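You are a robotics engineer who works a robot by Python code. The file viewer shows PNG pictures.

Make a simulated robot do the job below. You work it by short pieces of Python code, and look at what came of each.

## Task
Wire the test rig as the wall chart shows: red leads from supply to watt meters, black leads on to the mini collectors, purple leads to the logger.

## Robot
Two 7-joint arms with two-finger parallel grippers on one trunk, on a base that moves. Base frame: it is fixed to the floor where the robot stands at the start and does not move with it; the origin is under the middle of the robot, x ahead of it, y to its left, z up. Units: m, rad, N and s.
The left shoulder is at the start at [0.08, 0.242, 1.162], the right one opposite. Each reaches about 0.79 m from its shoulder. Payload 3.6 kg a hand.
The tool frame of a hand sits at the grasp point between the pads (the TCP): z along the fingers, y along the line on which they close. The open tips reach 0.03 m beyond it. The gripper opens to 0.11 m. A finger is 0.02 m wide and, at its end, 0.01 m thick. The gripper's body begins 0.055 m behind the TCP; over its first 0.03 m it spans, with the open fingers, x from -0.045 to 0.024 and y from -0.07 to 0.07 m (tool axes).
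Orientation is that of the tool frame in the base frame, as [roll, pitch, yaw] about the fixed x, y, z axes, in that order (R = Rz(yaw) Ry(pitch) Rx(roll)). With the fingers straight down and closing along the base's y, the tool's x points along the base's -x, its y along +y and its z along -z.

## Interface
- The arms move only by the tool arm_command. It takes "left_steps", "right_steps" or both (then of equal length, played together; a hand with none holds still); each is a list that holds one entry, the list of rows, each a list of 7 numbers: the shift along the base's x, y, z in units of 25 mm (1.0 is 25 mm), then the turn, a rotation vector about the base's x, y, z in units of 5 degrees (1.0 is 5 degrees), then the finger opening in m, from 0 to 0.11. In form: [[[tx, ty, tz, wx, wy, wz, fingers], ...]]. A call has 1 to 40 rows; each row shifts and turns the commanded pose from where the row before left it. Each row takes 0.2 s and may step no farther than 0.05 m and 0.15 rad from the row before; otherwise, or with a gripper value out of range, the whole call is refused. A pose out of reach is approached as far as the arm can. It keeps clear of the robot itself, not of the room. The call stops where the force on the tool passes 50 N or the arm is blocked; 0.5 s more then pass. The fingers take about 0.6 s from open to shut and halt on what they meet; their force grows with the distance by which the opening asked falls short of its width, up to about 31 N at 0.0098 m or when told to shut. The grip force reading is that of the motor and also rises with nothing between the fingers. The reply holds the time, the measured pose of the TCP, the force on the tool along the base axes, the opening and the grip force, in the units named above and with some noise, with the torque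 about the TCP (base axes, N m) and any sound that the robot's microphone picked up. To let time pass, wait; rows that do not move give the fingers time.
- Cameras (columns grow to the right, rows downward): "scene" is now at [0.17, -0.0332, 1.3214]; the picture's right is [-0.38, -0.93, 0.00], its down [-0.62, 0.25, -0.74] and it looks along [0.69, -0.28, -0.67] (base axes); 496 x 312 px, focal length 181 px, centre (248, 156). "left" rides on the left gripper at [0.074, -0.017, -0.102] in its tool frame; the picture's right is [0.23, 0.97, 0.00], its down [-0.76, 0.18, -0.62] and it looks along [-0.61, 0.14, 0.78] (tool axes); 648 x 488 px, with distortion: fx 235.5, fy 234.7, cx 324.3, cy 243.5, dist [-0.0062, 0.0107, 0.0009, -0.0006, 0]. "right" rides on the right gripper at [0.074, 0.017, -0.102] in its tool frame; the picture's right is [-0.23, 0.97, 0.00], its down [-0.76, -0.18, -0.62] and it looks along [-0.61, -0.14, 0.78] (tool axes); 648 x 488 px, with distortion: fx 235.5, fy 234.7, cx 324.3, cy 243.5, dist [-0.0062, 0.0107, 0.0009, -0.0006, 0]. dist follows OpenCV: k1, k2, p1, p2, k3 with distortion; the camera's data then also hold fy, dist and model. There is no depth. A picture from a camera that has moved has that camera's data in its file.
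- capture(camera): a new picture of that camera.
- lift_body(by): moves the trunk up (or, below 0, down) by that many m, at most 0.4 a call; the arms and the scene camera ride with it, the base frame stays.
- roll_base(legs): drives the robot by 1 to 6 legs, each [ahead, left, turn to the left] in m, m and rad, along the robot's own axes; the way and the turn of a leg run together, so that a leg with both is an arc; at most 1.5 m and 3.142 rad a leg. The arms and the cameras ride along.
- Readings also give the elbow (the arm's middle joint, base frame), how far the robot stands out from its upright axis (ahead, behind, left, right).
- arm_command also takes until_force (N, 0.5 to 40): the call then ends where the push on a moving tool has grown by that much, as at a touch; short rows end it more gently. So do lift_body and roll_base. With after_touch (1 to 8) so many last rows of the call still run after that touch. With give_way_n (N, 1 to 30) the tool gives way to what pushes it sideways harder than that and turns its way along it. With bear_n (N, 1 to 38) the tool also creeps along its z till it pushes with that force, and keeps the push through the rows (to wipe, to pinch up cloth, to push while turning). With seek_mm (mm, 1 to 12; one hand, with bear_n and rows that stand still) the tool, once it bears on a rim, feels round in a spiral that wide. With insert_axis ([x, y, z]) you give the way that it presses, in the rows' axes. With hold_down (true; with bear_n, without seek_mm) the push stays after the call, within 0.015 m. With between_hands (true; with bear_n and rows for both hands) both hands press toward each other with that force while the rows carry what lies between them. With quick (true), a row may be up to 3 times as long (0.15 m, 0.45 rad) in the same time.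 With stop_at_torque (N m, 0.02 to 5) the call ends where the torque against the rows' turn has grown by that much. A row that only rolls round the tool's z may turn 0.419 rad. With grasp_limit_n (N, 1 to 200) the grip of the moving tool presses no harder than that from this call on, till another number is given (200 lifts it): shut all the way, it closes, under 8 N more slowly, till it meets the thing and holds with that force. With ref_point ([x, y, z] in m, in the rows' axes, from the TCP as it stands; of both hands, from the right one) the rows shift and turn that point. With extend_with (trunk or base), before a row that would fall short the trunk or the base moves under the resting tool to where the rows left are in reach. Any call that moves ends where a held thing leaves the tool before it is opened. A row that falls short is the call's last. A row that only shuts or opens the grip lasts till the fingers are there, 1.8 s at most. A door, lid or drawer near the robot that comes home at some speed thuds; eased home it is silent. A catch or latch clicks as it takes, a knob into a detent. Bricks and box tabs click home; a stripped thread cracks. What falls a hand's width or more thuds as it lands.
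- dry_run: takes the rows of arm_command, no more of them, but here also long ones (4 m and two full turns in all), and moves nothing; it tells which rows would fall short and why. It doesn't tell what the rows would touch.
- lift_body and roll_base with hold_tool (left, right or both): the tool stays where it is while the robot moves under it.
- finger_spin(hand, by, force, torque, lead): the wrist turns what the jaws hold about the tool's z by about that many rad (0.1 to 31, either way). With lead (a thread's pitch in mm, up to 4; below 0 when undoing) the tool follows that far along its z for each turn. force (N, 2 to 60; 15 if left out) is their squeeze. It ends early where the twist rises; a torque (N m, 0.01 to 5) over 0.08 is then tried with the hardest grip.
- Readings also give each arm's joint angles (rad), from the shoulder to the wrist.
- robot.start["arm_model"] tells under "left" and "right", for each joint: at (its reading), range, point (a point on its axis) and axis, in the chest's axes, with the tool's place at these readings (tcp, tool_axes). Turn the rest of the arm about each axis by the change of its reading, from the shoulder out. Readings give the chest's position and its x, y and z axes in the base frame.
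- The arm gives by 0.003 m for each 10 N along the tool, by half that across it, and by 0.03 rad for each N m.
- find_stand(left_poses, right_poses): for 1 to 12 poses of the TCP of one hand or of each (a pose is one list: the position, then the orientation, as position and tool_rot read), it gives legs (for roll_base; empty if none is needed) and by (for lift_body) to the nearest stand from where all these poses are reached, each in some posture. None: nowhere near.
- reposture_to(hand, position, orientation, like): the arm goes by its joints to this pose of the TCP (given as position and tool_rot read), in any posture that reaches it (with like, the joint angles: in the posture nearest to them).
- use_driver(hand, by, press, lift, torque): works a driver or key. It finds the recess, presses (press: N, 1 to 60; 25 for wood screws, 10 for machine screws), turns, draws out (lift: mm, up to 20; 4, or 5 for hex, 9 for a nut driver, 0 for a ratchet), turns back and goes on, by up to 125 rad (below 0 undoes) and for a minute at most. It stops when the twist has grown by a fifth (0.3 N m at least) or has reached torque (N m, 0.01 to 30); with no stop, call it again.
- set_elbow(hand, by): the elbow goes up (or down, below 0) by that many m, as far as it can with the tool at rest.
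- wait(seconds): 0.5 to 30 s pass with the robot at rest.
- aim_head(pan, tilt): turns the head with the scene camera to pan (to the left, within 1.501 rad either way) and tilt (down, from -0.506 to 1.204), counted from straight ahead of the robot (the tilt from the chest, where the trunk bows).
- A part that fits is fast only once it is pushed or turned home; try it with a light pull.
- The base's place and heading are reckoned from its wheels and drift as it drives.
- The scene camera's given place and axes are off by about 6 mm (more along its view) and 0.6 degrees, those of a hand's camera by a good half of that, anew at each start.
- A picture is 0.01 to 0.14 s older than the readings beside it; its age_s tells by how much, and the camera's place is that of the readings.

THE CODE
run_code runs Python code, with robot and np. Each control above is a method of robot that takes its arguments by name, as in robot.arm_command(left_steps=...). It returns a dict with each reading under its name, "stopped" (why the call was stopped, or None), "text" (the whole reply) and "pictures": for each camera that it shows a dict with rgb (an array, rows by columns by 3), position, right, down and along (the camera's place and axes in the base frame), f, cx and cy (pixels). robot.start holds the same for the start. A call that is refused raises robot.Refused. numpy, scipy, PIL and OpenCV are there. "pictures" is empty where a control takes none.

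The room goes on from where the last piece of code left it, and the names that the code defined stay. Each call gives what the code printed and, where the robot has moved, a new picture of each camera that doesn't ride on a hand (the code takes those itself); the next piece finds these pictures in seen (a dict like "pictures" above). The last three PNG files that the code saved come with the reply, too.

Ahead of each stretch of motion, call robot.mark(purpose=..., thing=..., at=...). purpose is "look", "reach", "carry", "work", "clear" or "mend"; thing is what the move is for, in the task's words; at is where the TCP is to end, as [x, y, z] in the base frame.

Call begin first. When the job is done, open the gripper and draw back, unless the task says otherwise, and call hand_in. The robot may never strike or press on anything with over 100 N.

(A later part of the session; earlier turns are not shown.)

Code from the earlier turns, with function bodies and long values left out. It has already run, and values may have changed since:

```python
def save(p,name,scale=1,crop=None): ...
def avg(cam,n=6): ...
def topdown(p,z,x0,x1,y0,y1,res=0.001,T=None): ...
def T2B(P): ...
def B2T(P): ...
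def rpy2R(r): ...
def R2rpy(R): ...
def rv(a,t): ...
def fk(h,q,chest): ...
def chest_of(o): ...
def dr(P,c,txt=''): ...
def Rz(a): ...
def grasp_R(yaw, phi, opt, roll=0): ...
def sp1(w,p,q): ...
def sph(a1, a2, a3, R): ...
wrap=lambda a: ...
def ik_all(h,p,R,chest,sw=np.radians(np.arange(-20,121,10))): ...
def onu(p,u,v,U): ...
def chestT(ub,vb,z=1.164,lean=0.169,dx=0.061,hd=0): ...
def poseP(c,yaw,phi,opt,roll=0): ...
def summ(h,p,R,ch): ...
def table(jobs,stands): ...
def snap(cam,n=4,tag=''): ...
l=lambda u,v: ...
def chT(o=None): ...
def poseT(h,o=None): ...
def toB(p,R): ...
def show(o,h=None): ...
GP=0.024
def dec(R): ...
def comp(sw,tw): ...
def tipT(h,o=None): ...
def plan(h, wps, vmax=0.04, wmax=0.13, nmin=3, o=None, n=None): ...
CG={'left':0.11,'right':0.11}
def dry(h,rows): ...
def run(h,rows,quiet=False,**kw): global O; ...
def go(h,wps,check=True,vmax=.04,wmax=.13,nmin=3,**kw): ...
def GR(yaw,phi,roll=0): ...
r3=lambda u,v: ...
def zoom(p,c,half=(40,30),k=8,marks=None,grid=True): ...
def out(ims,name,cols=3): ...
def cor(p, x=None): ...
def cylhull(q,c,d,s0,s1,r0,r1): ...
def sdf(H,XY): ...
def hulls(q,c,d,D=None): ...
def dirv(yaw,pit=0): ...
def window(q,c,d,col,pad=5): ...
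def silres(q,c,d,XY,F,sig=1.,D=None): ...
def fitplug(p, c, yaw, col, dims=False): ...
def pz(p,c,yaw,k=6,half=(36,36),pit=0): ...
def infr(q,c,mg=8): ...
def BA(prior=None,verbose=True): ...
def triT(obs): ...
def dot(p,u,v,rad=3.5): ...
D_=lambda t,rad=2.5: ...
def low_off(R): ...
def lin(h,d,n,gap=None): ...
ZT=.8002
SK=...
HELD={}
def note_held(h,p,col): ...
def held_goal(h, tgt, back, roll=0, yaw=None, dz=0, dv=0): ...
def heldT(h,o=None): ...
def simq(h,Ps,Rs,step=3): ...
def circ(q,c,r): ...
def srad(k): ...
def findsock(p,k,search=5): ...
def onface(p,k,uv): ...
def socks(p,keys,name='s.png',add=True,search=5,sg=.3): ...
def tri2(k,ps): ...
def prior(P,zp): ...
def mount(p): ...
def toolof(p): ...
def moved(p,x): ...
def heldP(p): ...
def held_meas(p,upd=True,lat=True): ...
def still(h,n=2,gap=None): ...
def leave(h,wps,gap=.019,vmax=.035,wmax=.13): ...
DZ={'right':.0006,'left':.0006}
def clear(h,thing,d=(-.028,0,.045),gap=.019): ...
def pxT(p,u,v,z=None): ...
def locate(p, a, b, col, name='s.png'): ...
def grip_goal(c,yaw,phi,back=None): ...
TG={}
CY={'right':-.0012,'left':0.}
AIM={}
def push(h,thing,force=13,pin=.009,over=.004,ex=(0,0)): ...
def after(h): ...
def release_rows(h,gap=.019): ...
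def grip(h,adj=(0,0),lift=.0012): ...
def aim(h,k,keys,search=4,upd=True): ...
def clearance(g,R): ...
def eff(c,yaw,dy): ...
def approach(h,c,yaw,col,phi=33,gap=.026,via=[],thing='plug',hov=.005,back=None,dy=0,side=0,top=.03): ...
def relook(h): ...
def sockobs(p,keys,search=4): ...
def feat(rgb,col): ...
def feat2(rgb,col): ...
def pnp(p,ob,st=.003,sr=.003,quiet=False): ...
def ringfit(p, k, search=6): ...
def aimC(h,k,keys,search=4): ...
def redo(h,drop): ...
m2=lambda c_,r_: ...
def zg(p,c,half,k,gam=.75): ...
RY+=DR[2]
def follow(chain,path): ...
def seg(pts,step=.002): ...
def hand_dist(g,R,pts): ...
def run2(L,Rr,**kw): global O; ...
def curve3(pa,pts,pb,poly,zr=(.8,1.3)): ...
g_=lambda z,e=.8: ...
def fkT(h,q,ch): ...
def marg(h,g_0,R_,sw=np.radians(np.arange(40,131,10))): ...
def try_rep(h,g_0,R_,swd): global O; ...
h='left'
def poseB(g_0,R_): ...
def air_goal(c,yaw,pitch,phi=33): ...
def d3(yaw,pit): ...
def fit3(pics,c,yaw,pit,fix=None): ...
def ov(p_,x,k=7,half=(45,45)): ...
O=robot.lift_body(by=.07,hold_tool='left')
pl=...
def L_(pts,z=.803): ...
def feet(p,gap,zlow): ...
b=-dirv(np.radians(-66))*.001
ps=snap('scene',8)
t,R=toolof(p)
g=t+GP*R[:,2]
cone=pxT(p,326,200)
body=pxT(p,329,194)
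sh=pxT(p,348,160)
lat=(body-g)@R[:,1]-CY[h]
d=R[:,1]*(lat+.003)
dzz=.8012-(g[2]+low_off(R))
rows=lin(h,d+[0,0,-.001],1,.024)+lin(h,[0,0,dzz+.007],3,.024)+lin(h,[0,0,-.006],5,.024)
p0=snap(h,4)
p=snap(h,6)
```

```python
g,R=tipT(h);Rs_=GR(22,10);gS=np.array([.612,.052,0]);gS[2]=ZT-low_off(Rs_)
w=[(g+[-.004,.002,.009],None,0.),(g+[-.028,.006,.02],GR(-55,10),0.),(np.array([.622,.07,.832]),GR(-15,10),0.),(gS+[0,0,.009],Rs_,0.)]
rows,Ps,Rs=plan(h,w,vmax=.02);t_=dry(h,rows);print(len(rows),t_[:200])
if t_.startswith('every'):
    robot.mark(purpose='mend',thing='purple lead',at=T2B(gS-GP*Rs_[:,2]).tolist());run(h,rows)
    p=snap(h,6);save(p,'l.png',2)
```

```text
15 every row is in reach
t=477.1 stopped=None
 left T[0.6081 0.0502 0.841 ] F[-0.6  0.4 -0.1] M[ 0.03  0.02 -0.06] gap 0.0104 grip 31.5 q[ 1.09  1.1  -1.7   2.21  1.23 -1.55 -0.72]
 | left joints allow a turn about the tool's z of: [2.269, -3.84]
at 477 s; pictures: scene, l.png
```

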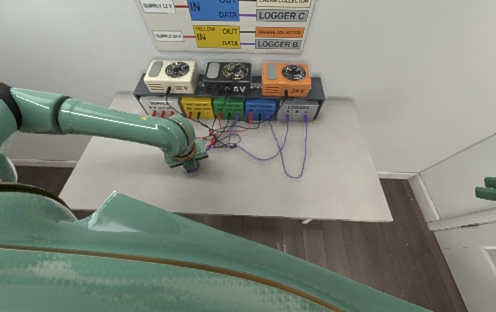

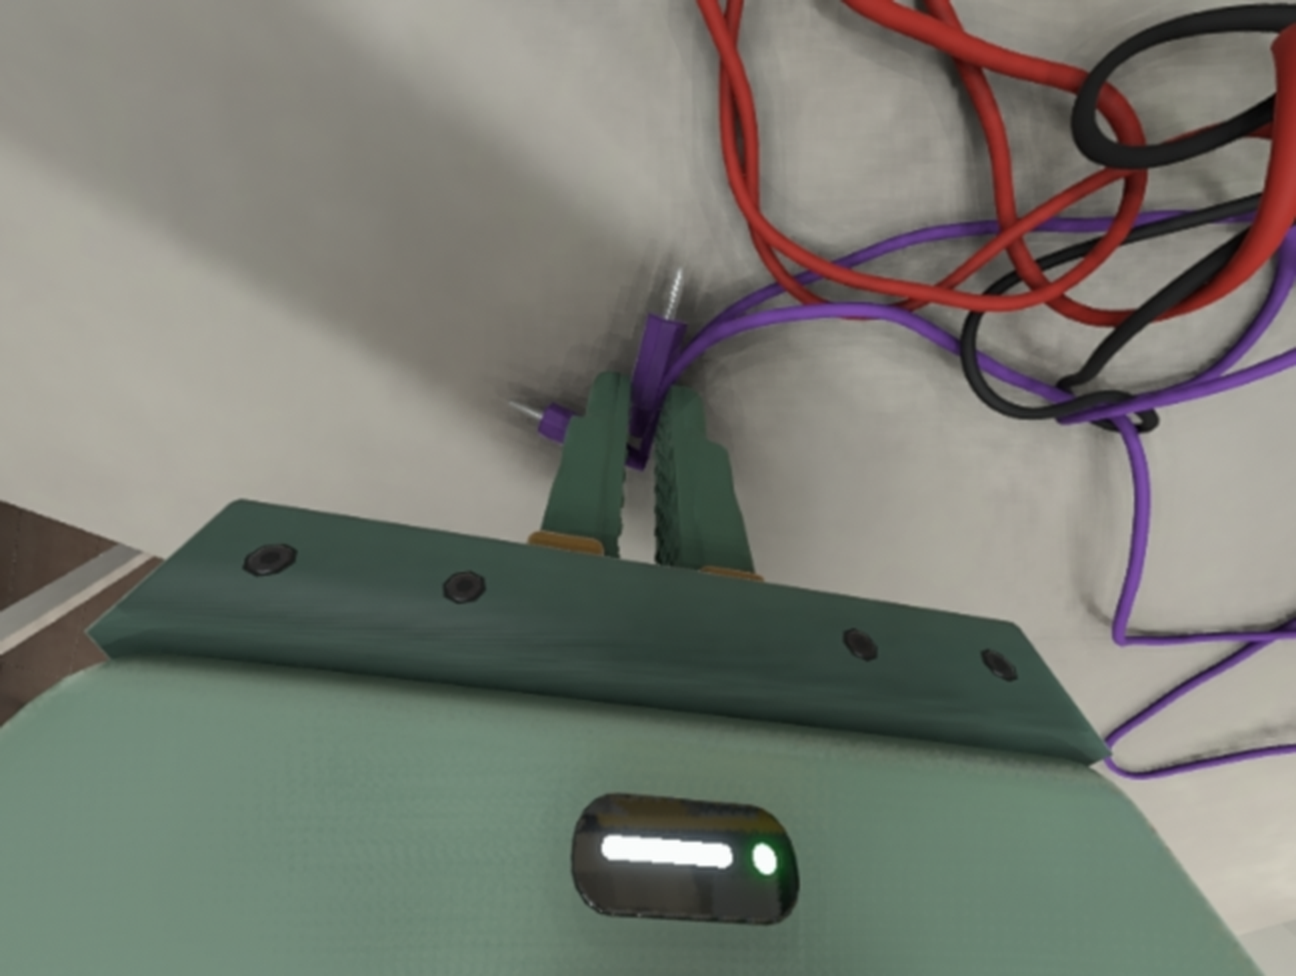

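```python
run(h,lin(h,[0,0,-.004],2)+lin(h,[0,0,-.005],5),until_force=3.5);print(tipT(h)[0][2]+low_off(poseT(h)[1]))
g,R=tipT(h);CG[h]=.026
rows,Ps,Rs=plan(h,[(g+[-.002,0,.018],GR(22,14),.026),(g+[-.004,0,.032],GR(24,24),.026)],vmax=.015);robot.mark(purpose='mend',thing='purple lead',at=T2B(Ps[-1]).tolist())
run(h,still(h,1,.026)+rows)
p=snap(h,8);save(p,'l.png',2)
```

```text
t=479.3 stopped=stopped in row 7 (left hand): the force on the tool changed by as much as was asked; the commanded pose now lies on the row's line, as far along as the tool got
 left T[0.6078 0.0491 0.8336] F[-0.6  0.   1.3] M[ 0.05 -0.04 -0.02] gap 0.0104 grip 30.9 q[ 1.08  1.09 -1.7   2.19  1.2  -1.53 -0.73]
 | left joints allow a turn about the tool's z of: [2.269, -3.84] | stopped in row 7 (left hand): the force on the tool changed by as much as was asked; the commanded pose now lies on the row's line, as far along as the tool got
0.8022877114628324
t=481.0 stopped=None
 left T[0.5984 0.0459 0.8634] F[-0.4 -0.   0. ] M[ 0.01 -0.02 -0.04] gap 0.0261 grip 0.0 q[ 1.06  1.04 -1.74  2.35  1.09 -1.9  -0.34]
 | left joints allow a turn about the tool's z of: [2.967, -3.491]
at 481 s; pictures: scene, l.png
```

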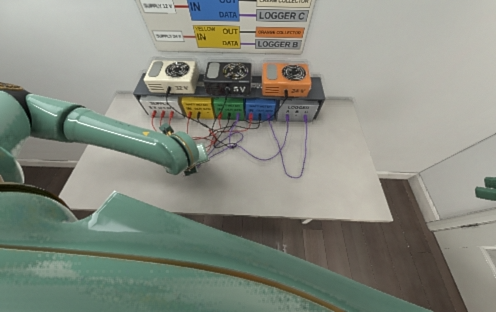

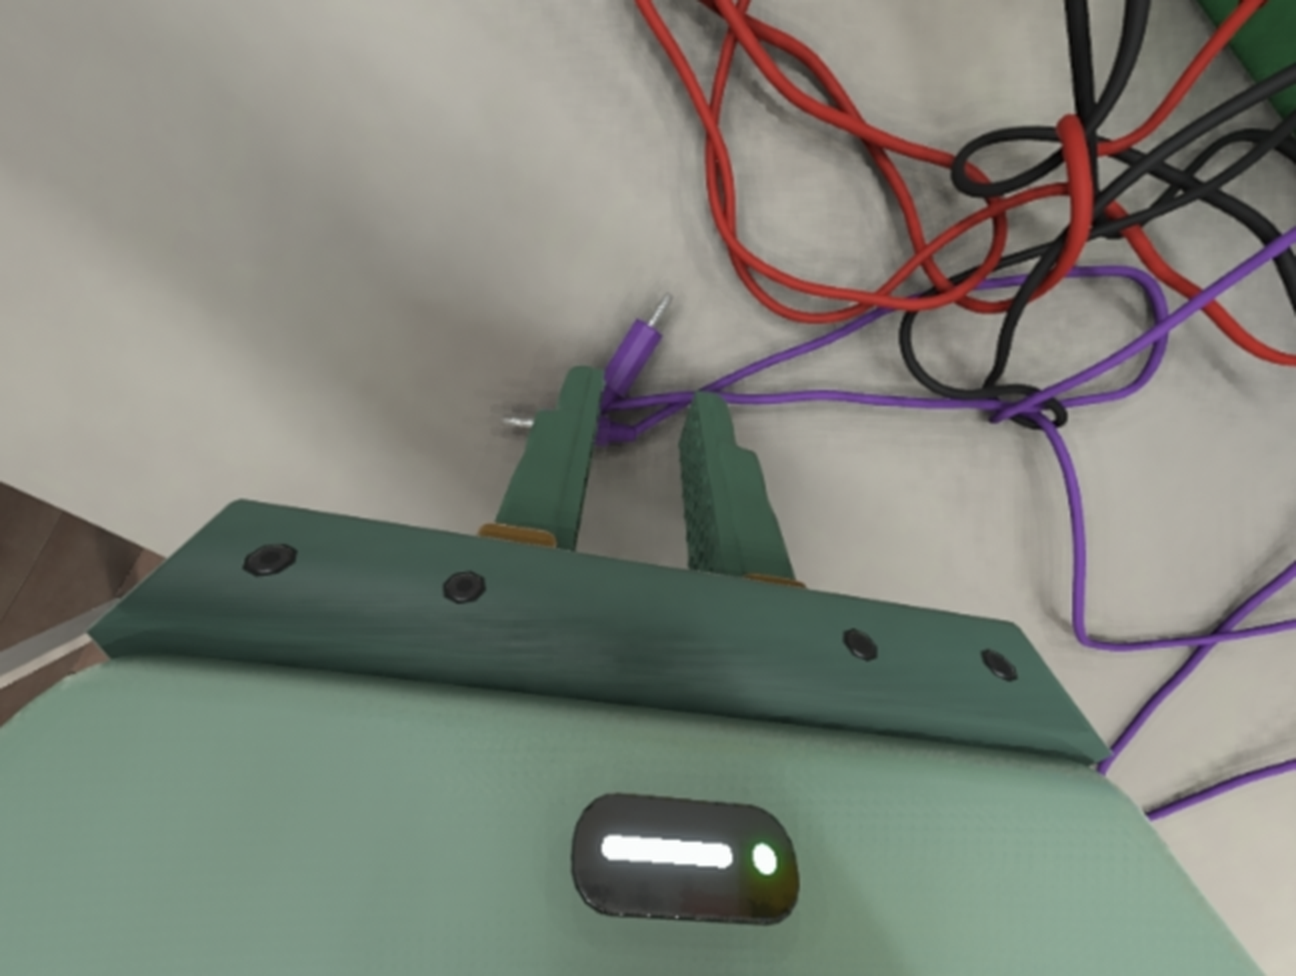

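```python
pC=p;cC,yC=locate(p,(324,163),(304,200),'P');print(pxT(p,302,203),pxT(p,350,200),pxT(p,317,216),pxT(p,252,211))
g2,R2=grip_goal(*eff(cC,yC,6),32.5);rows,Ps,Rs=plan(h,[(g2+[0,0,.02],R2,.018),(g2,R2,.018)],vmax=.03);t_=dry(h,rows);print(t_[:200],marg('left',g2,R2))
if t_.startswith('every'):
    p=approach(h,cC,yC,'P',phi=32.5,gap=.018,thing='purple lead',hov=.013,top=.022,dy=6)
    out([g_(zoom(p,(322,205),(65,55),8,feet(p,.018,ZT)+hulls(cor(p),TG[h]['c'],dirv(TG[h]['yaw']))[:2]))],'r.png')
```

```text
plug [0.6335 0.0612 0.8055] yaw 2.1 err 0.172
[0.6011 0.058  0.8055] [0.6239 0.0301 0.8055] [0.5997 0.0433 0.8055] [0.5752 0.0843 0.8055]
every row is in reach None
t=482.8 stopped=None
 left T[0.6046 0.0616 0.8428] F[-0.6  0.   0.3] M[-0.02 -0.01  0.01] gap 0.0181 grip 0.1 q[ 0.99  1.11 -1.85  2.34  0.67 -1.72 -0.59]
 | left joints allow a turn about the tool's z of: [2.793, -5.236]
plug [0.6326 0.0621 0.8055] yaw 2.9 err 0.164 to go mm: along -0.7 left -0.5 down 13.5 dyaw 0.8
at 483 s; pictures: scene, s.png, r.png
```

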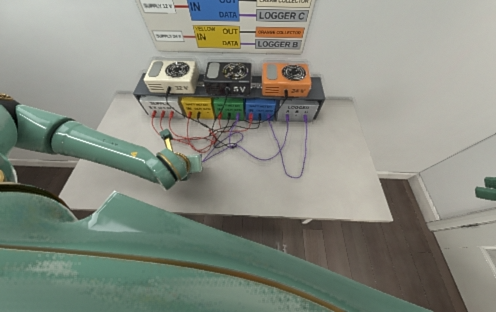

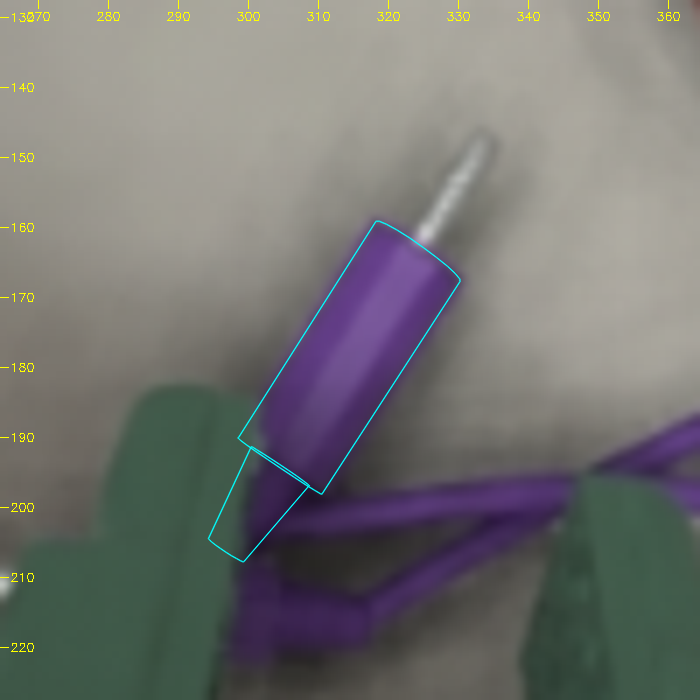

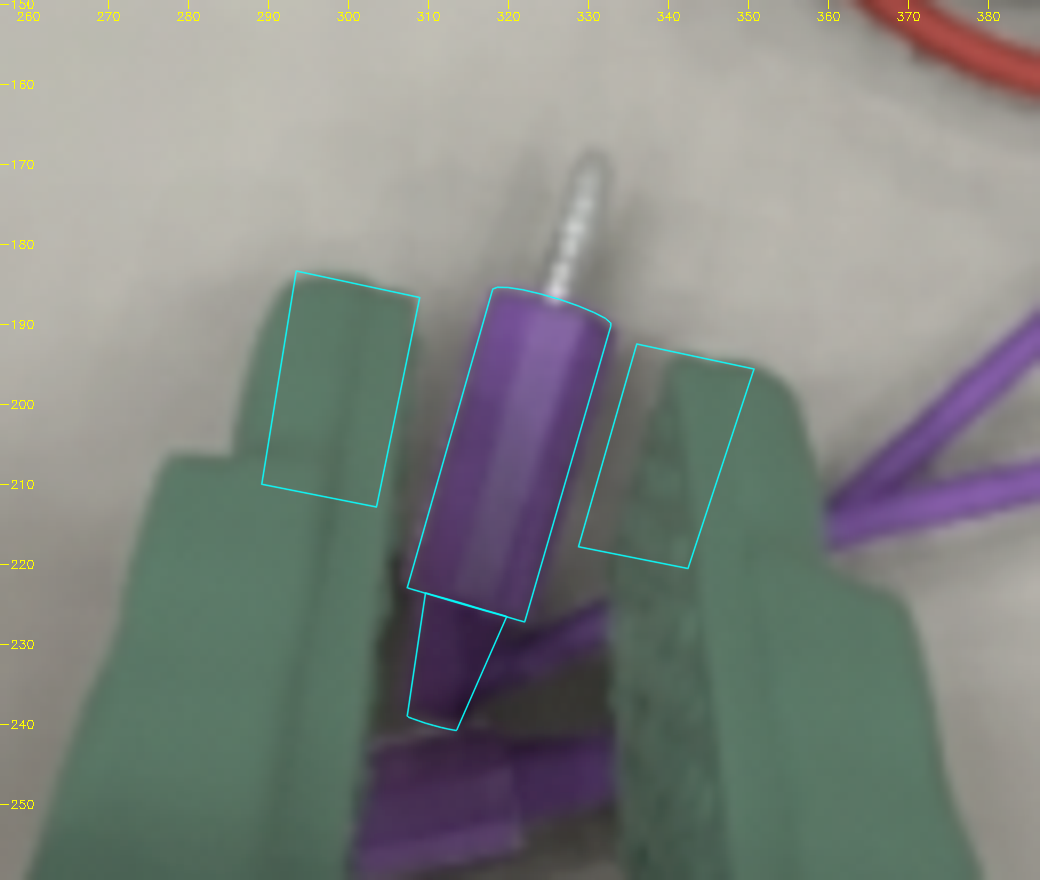

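```python
TG[h]['dy']=13;CG[h]=.0205;p=relook(h)
p=grip(h,adj=(.0012,0));print(HELD[h]['c'],HELD[h]['d'])
```

```text
plug [0.6326 0.0621 0.8055] yaw 3.4 err 0.173 to go mm: along -0.7 left -0.2 down 13.5 dyaw 8.2
t=485.3 stopped=None
 left T[0.606  0.059  0.8339] F[1.  0.6 0.1] M[-0.02  0.    0.01] gap 0.0102 grip 31.1 q[ 0.95  1.04 -1.8   2.28  0.77 -1.84 -0.42]
 | left joints allow a turn about the tool's z of: [2.967, -5.061] | a touch in row 8; it went on from row 13
tips over table (camera) 0.0019
in hand: along,lateral change mm [-1.35 -0.49] c [0.0081 0.0008 0.0358] px [324.4 185.7]
[0.0081 0.0008 0.0358] [0.8429 0.0019 0.5381]
at 485 s; pictures: scene, r.png, l.png
```

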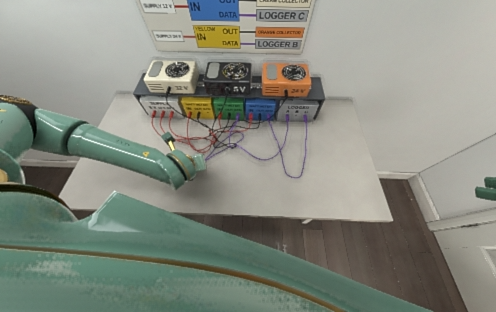

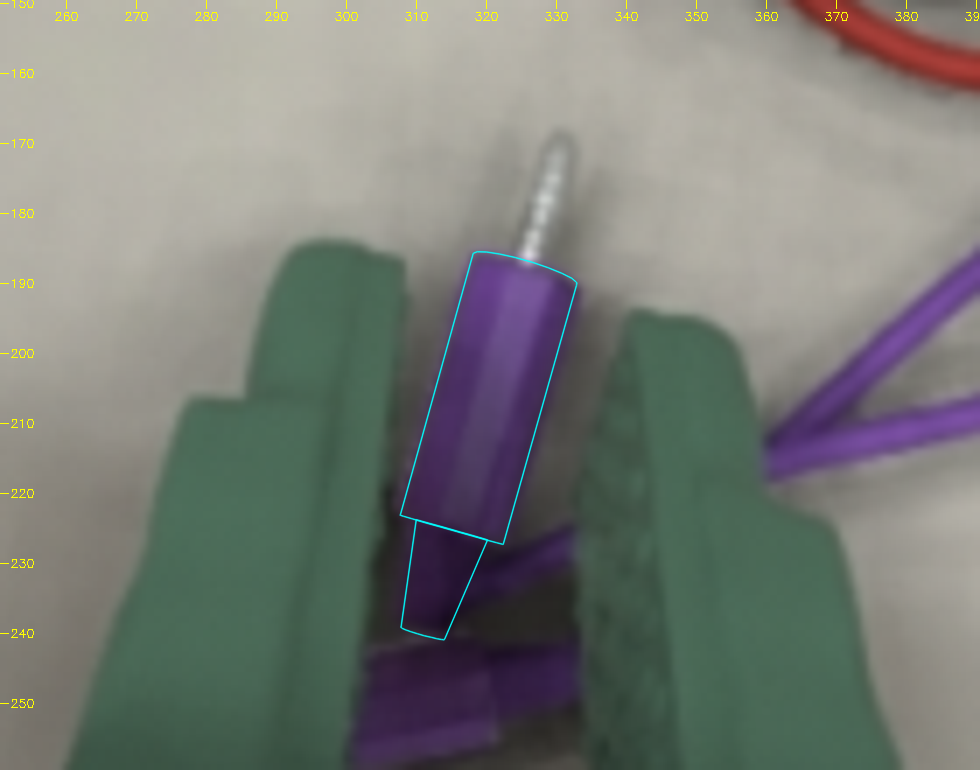

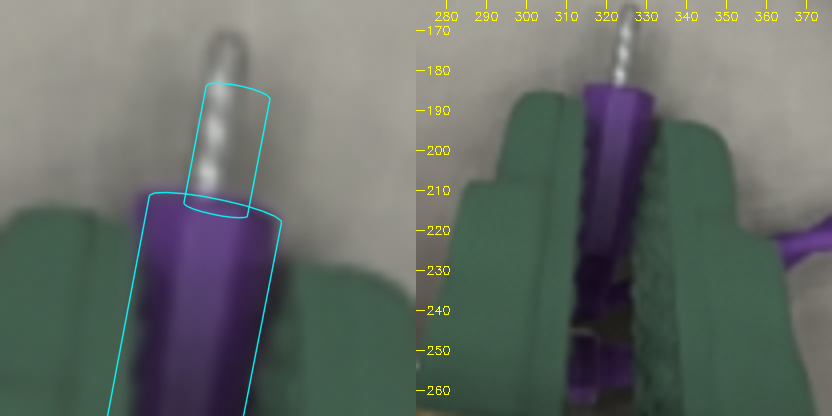

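```python
H=HELD[h];R=poseT(h)[1];H['c']=H['c']+R.T@np.array([0,0,-.001]);_=held_meas(H['pic'],True,lat=False)
ps=snap('scene',16);pGD=AIM['left']['pic'];out([g_(zoom(ps,(203,122),(34,26),17))],'s.png');out([g_(zoom(pGD,(110,190),(110,80),5))],'r.png');pn=snap(h,6);save(pn,'l.png',2)
```

```text
in hand: along,lateral change mm [ 0.16 -0.4 ] c [0.0077 0.0008 0.0367] px [324.2 185.6]
at 485 s; pictures: s.png, r.png, l.png
```

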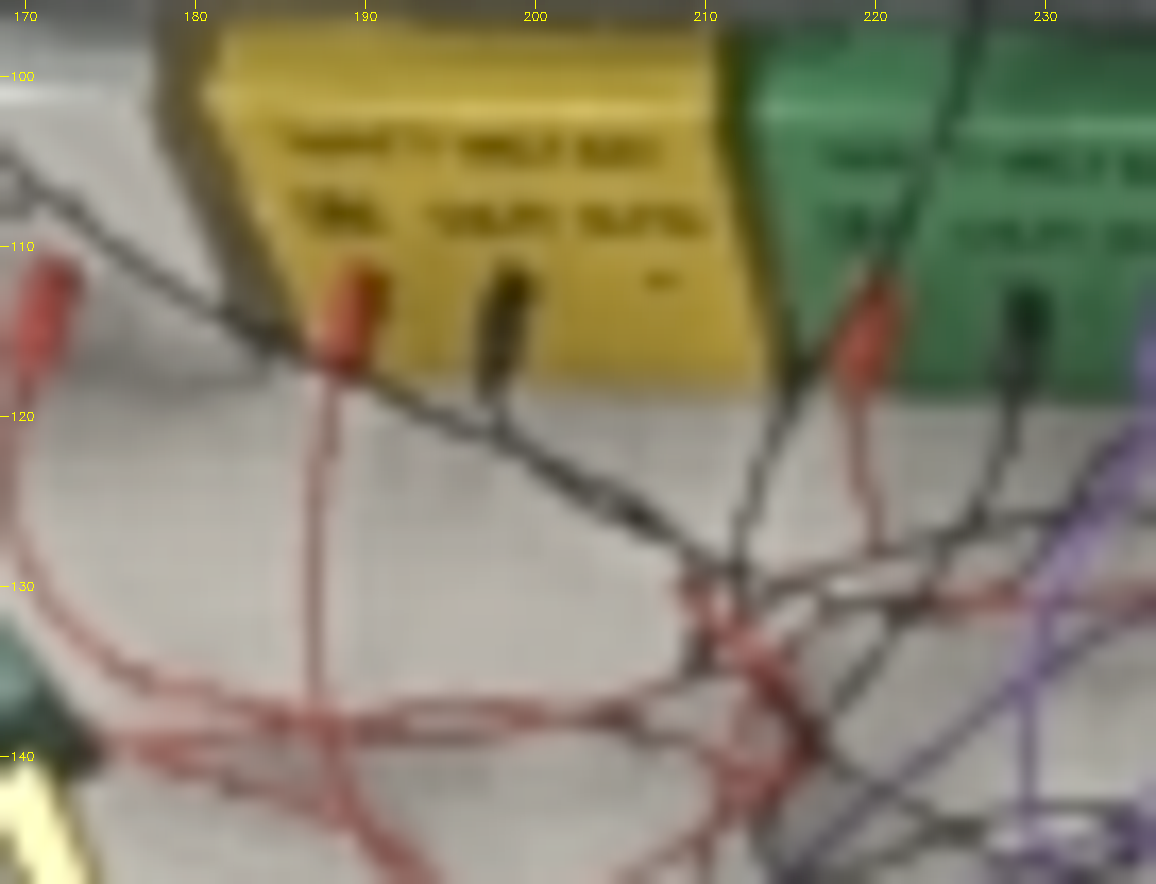

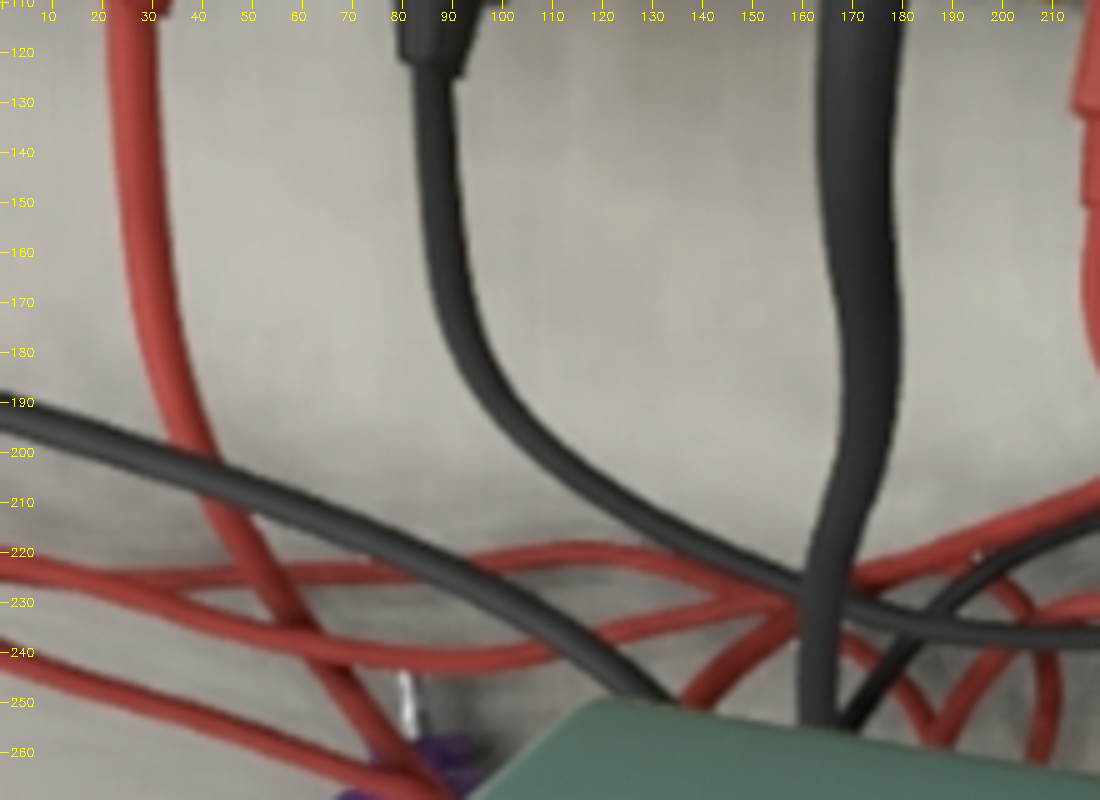

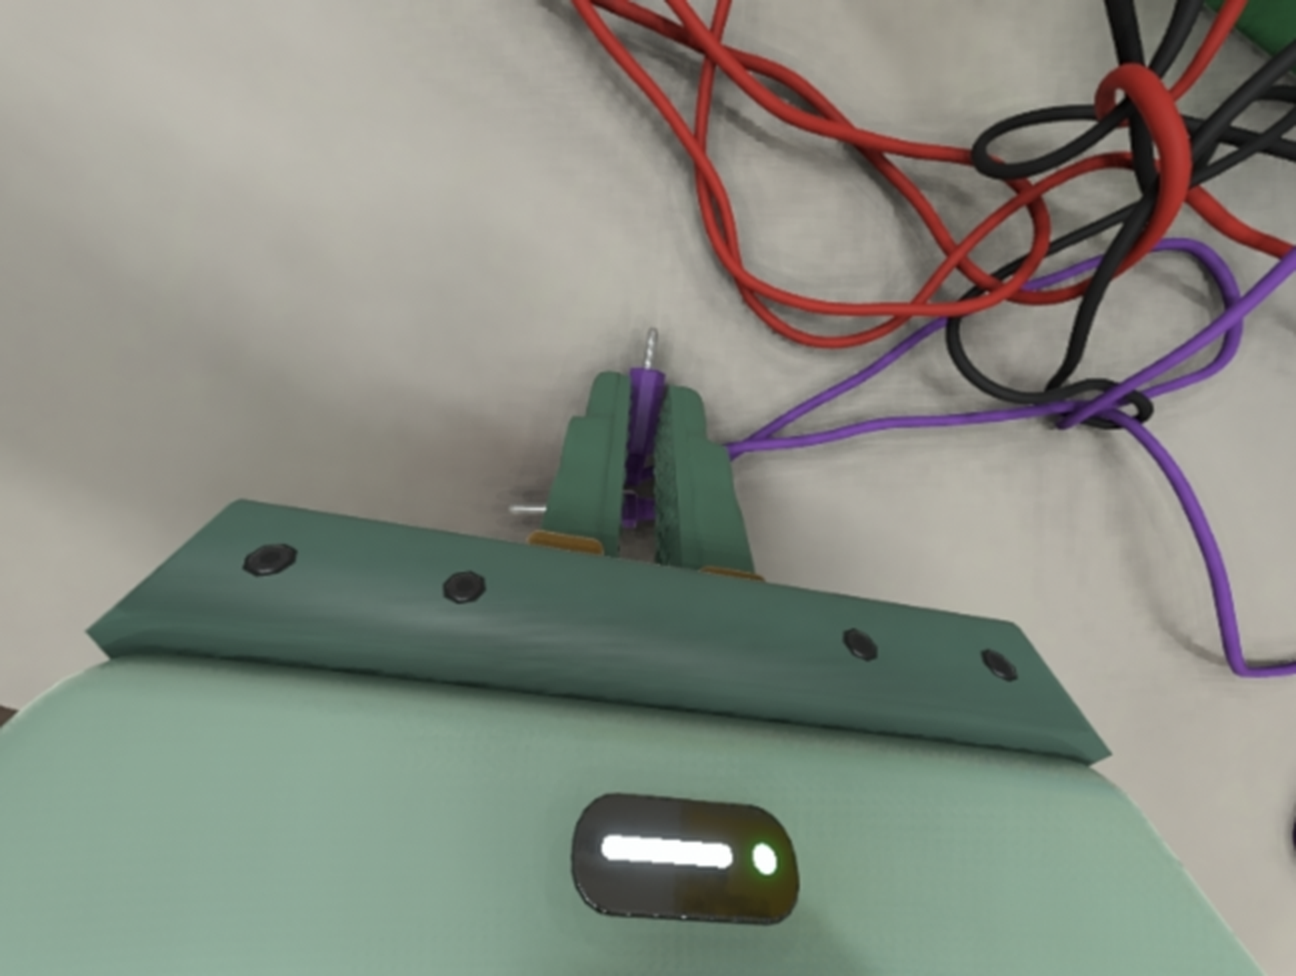

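```python
print('Cc');curve3(pGD,[(0,193),(40,205),(80,220),(110,235),(130,249)],ps,[(160,95),(169,105),(176,110.5),(184,115.5),(192,119),(198,121.5),(205,125.5),(212,129)],(.8,.95))
print('YO');curve3(pGD,[(86,130),(88,170),(100,195),(130,214),(158,226)],ps,[(197.5,118),(198,121.5),(202,124.5),(207,126.5),(212,129.5),(216,131)],(.8,.95))
print('A');curve3(pl,[(464,2),(468,40),(478,75),(487,100)],ps,[(192,119),(198,121.5),(205,125.5),(212,129)],(.8,.95))
print('B');curve3(pl,[(484,2),(497,35),(503,65),(497,95)],ps,[(184,115.5),(192,119),(198,121.5),(205,125.5),(212,129)],(.8,.95))
print('red loop top',triT([(pn,565,37),(ps,210,130)])[0],triT([(pn,590,75),(ps,214,136)])[0],'curl',triT([(pn,490,79),(ps,209.5,135)])[0])
```

```text
Cc
(0, 193) [0.742 0.052 0.881] 0.2 [196. 121.]
(40, 205) [0.739 0.041 0.877] 0.0 [199. 122.]
(80, 220) [0.735 0.029 0.871] 0.1 [203. 125.]
(110, 235) [0.73  0.017 0.868] 0.2 [207. 126.]
(130, 249) [0.724 0.006 0.868] 0.1 [209. 128.]
YO
(86, 130) [0.784 0.064 0.838] 0.1 [198. 120.]
(88, 170) [0.76  0.05  0.849] 0.0 [200. 123.]
(100, 195) [0.748 0.037 0.854] 0.1 [202. 125.]
(130, 214) [0.74  0.02  0.854] 0.0 [207. 126.]
(158, 226) [0.736 0.007 0.848] 0.1 [210. 129.]
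A
(464, 2) [0.755 0.051 0.861] 0.1 [198. 122.]
(468, 40) [0.752 0.036 0.851] 0.0 [203. 124.]
(478, 75) [0.743 0.017 0.848] 0.0 [208. 127.]
(487, 100) [0.735 0.004 0.849] 0.1 [211. 129.]
B
(484, 2) [0.738 0.048 0.886] 0.0 [197. 121.]
(497, 35) [0.729 0.036 0.889] 0.1 [200. 122.]
(503, 65) [0.724 0.025 0.887] 0.0 [203. 124.]
(497, 95) [0.726 0.01  0.868] 0.1 [208. 127.]
red loop top [0.7248 0.0066 0.8563] [ 0.7056 -0.0084  0.8594] curl [0.7229 0.013  0.8271]
at 485 s; pictures: none, as the robot has not moved
```

```python
k='YD';gF,RF=held_goal(h,SK[k],-.004,roll=2);g1,R1_=held_goal(h,SK[k],.038,roll=2,dz=DZ[h]+.001);g,R=tipT(h);print(g1,clearance(gF,RF))
w1=[(g+[.004,0,.03],None,0),(np.array([.665,.048,.893]),GR(6,32.5),0),(np.array([.715,.037,.906]),R1_,0)];w2=[(g1+[-.012,.001,.05],R1_,0),(g1+[-.001,0,.022],R1_,0),(g1,R1_,0)]
ra,_,_=plan(h,w1+w2+[(gF,RF,0)],vmax=.03);t_=dry(h,ra);print(t_[:200])
if t_.startswith('every'):
    robot.mark(purpose='carry',thing='purple lead to yellow watt meter DATA',at=T2B(g1-GP*R1_[:,2]).tolist())
    go(h,w1,vmax=.03);go(h,w2,vmax=.012,until_force=3)
    p=aim(h,k,'YD *YO *YI *GI *GO *GD');save(p,'l.png',2);ps=snap('scene',8);save(ps,'s.png',8,(150,105,310,195))
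```

```text
[0.7722 0.0328 0.8456] [0.0413, 0.0507, 0.0247, 0.0843]
every row is in reach
t=487.4 stopped=None
 left T[0.7003 0.0383 0.9281] F[-1.  -0.4  0.4] M[0.   0.01 0.  ] gap 0.0101 grip 30.9 q[ 1.22  1.13 -1.63  2.26  1.02 -1.64 -1.04]
 | left joints allow a turn about the tool's z of: [2.094, -4.189]
t=492.0 stopped=None
 left T[0.7611 0.0301 0.864 ] F[0.8 0.2 0.7] M[ 0.02 -0.01  0.02] gap 0.0101 grip 30.4 q[ 1.17  0.99 -1.66  1.92  0.88 -1.37 -1.2 ]
 | left joints allow a turn about the tool's z of: [2.094, -5.585]
in hand: along,lateral change mm [-0.13 -0.12] c [0.0076 0.0008 0.0366] px [324.2 185.8]
pnp shift mm [ 0.9  1.5 -2.7] rot [ 0.0001 -0.0001  0.0006] res {'YD': [0.0, -0.0], 'YIm': [-0.1, 0.4], 'GIm': [-0.3, -0.2]}
['YD', 'YIm', 'GIm'] plug - socket mm [-35.1  -0.1  -2.5] dir [1.     0.0019 0.0031] (raw [-36.   -1.5   0.2] )
at 492 s; pictures: scene, r.png, l.png, s.png
```

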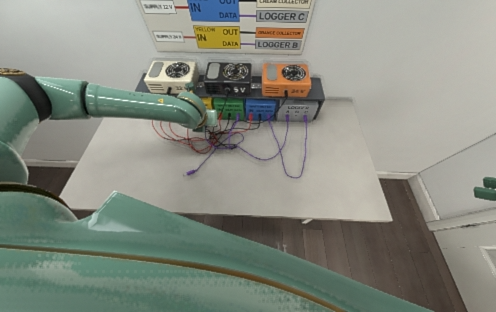

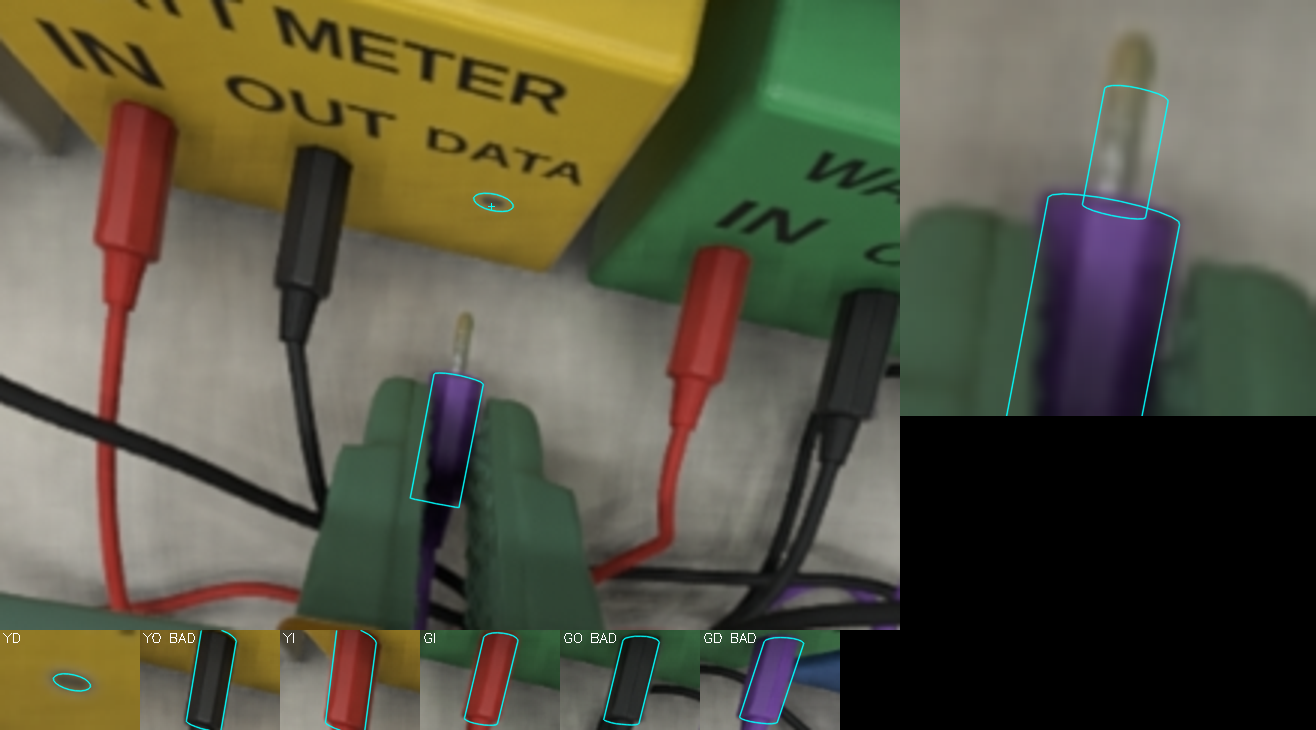

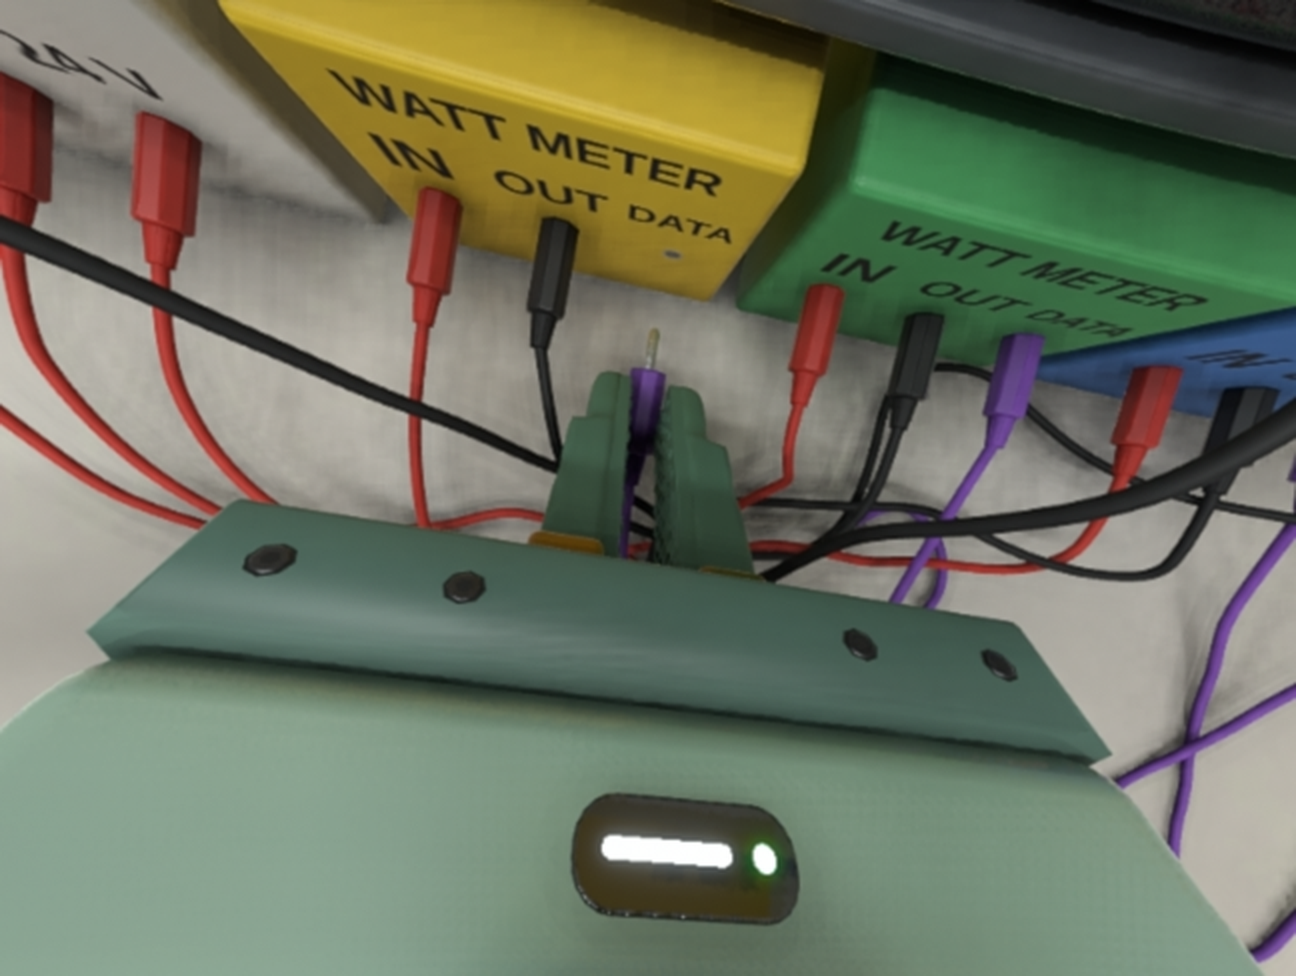

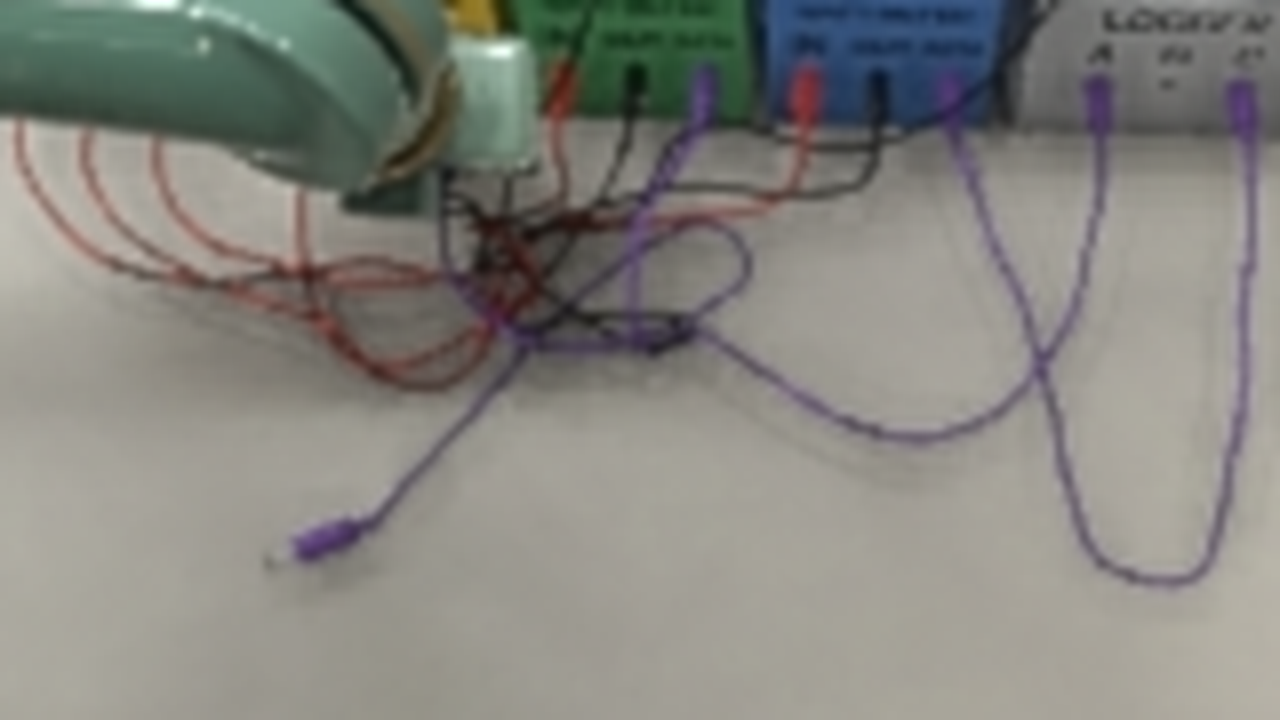

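```python
r_=push(h,'purple lead to yellow watt meter DATA',force=14,pin=.014,over=.006,ex=(-.0008,-.0005))
print(O['text'][-600:])
```

```text
t=496.0 stopped=None
 left T[0.7959 0.03   0.8676] F[-12.8   0.8   0.8] M[0.11 0.27 0.01] gap 0.0101 grip 31.1 q[ 1.2   0.95 -1.64  1.78  0.94 -1.3  -1.32]
 | left joints allow a turn about the tool's z of: [2.094, -5.585] | heard: snap
in hand: along,lateral change mm [-0.31 -0.06] c [0.0073 0.0007 0.0365] px [324.  186.3]
plug - socket now mm [ 1.1  0.8 -0.5] dir [ 1.      0.0008 -0.0076]
ght_wrist_force: [-0.6, 1.0, -0.1]
right_moment: [0.03, 0.0, 0.01]
right_finger_gap: 0.0259
right_finger_force: 0.0
right_joint angles: [1.1, 1.791, -1.196, 2.176, -1.365, 0.895, -0.97]
right_elbow: [-0.1122, -0.6567, 1.2696]
left joints allow a turn about the tool's z of: [2.094, -5.585]
trunk travel left (down, up): [-0.351, 0.412]
robot x, y, heading: [0.1636, -0.1802, -0.577]
stands out: [0.543, 0.289, 0.545, 0.617]
chest position: [0.1959, -0.1992, 1.2396]
chest axes: [[0.8316, -0.5457, -0.103], [0.5487, 0.836, 0.0004], [0.0858, -0.0568, 0.9947]]
head pan, tilt: [0.332, 1.051]
heard: snap
at 496 s; pictures: scene, l.png
```

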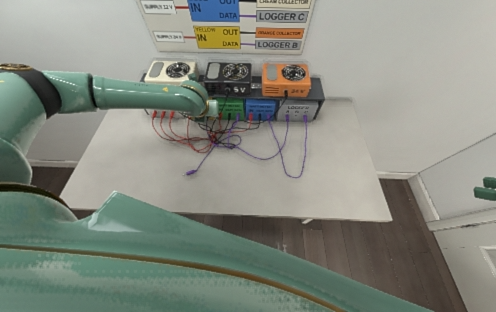

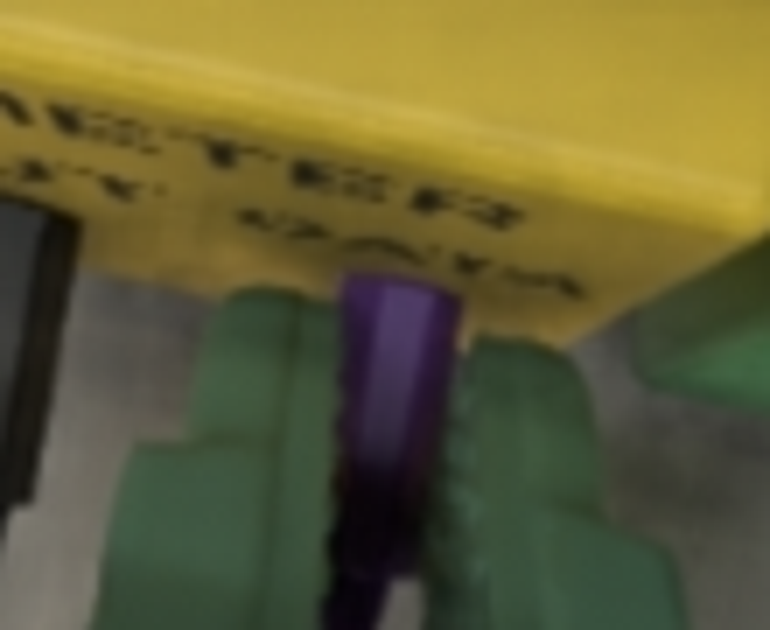

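```python
ps=snap('scene',6)
save(ps,'s.png',5,(130,85,340,195))
```

```text
at 496 s; pictures: s.png
```

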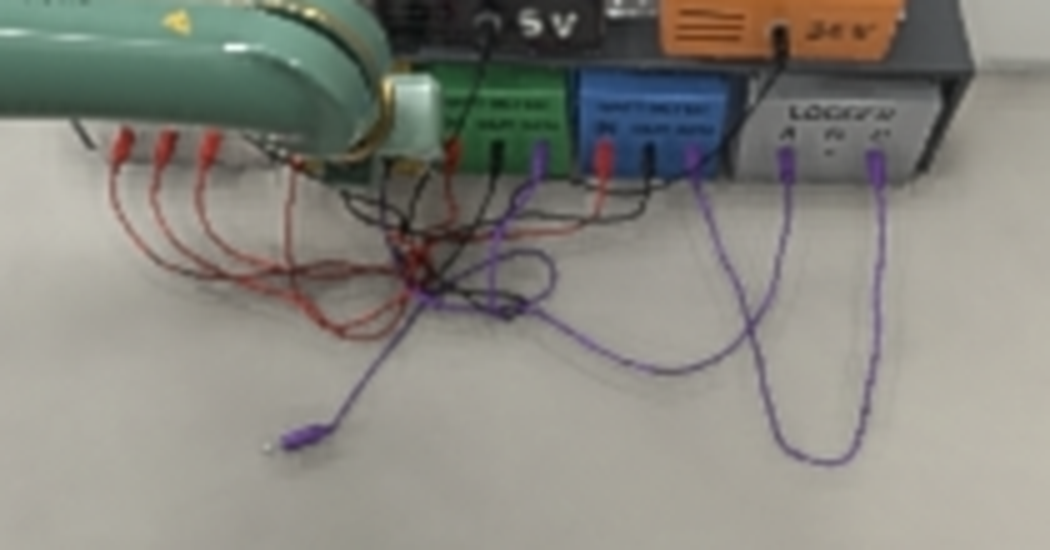

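```python
cB,yB=locate(ps,(186.5,173.5),(195,171),'P')
ch=chT()
g,R=grip_goal(cB,yB,32.5)
print(g,marg(h,g,R))
print(tipT(h)[0], dec(tipT(h)[1]), dec(R))
print(CY,DZ,RY)
```

```text
plug [0.5782 0.0767 0.8055] yaw 115.8 err 0.088
[0.5846 0.0635 0.8106] (90, [1.1, 0.78, -1.66, 1.84, 1.98, -2.19, 1.11], np.float64(0.67))
[0.8086 0.0307 0.8473] (array([ 0.0326, -0.5605]), np.float64(-0.009750599466912476)) (array([0.5107, 0.2468]), np.float64(2.0208739144121313))
{'right': -0.001, 'left': 0.0008} {'right': 0.0006, 'left': 0.0006} 0.00034344373491650756
at 496 s; pictures: s.png
```

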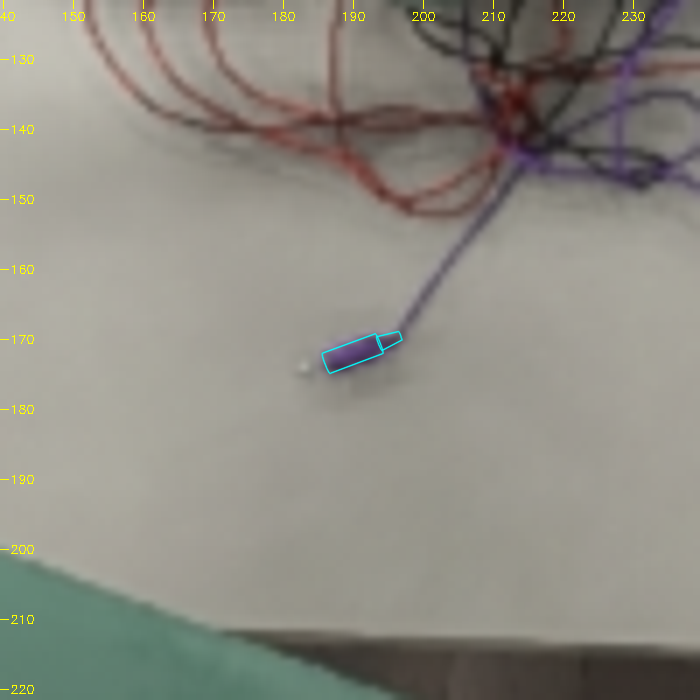

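```python
R0=GR(0,32.5)
for gp in [(0.57,-0.02,.83),(0.56,-.15,.84),(0.62,-.28,.86),(0.764,-.3055,.842),(0.81,-.3055,.842)]:
    for yw in (0,30,60,-20):
        print(gp,yw,marg(h,gp,GR(yw,32.5)))
g0,Rc=tipT(h)
gB,RB=grip_goal(cB,yB,32.5)
wps=[(g0+[-.026,0,.046],Rc,.018),(np.array([.745,.035,.925]),GR(15,32.5),.022,1),(np.array([.64,.055,.90]),GR(80,32.5),.026,1),(gB+[0,0,.035],RB,.026,1),(gB+[0,0,.013],RB,.026,1)]
CG[h]=.018
rows,Ps,Rs=plan(h,wps,.03);print(len(rows));print(dry(h,rows))
CG[h]=0.
```

```text
(0.57, -0.02, 0.83) 0 (40, [0.07, 0.7, -0.9, 2.37, 0.5, -2.01, -1.14], np.float64(0.14))
(0.57, -0.02, 0.83) 30 (70, [0.88, 0.66, -1.69, 2.24, 1.37, -2.56, 0.3], np.float64(0.27))
(0.57, -0.02, 0.83) 60 (90, [1.26, 0.49, -1.97, 2.07, 1.78, -2.33, 0.82], np.float64(0.44))
(0.57, -0.02, 0.83) -20 (40, [-0.19, 0.69, -0.59, 2.41, 0.42, -1.61, -1.82], np.float64(0.11))
(0.56, -0.15, 0.84) 0 (40, [0.55, 0.37, -1.34, 2.13, 0.9, -2.45, -0.6], np.float64(0.38))
(0.56, -0.15, 0.84) 30 (90, [1.32, 0.12, -2.01, 1.93, 1.68, -2.27, 0.47], np.float64(0.53))
(0.56, -0.15, 0.84) 60 (90, [1.32, 0.07, -1.94, 1.71, 1.98, -2.3, 0.82], np.float64(0.47))
(0.56, -0.15, 0.84) -20 (40, [0.46, 0.49, -1.26, 2.22, 0.65, -2.06, -1.2], np.float64(0.29))
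(0.62, -0.28, 0.86) 0 (60, [1.0, 0.04, -1.52, 1.64, 1.12, -2.2, -0.58], np.float64(0.45))
(0.62, -0.28, 0.86) 30 (70, [1.14, -0.13, -1.63, 1.34, 1.53, -2.37, 0.04], np.float64(0.27))
(0.62, -0.28, 0.86) 60 (70, [1.17, -0.29, -1.58, 0.97, 1.78, -2.46, 0.43], np.float64(0.11))
(0.62, -0.28, 0.86) -20 (70, [1.1, 0.17, -1.64, 1.78, 1.02, -1.88, -0.95], np.float64(0.57))
(0.764, -0.3055, 0.842) 0 (70, [1.16, -0.05, -1.5, 1.04, 0.97, -1.6, -1.14], np.float64(0.35))
(0.764, -0.3055, 0.842) 30 None
(0.764, -0.3055, 0.842) 60 None
(0.764, -0.3055, 0.842) -20 (80, [1.23, 0.09, -1.63, 1.21, 0.99, -1.34, -1.45], np.float64(0.49))
(0.81, -0.3055, 0.842) 0 (80, [1.25, -0.12, -1.61, 0.77, 1.06, -1.37, -1.3], np.float64(0.28))
(0.81, -0.3055, 0.842) 30 None
(0.81, -0.3055, 0.842) 60 None
(0.81, -0.3055, 0.842) -20 (80, [1.24, 0.04, -1.59, 0.99, 1.02, -1.2, -1.65], np.float64(0.44))
21
every row is in reach
at 496 s; pictures: scene
```

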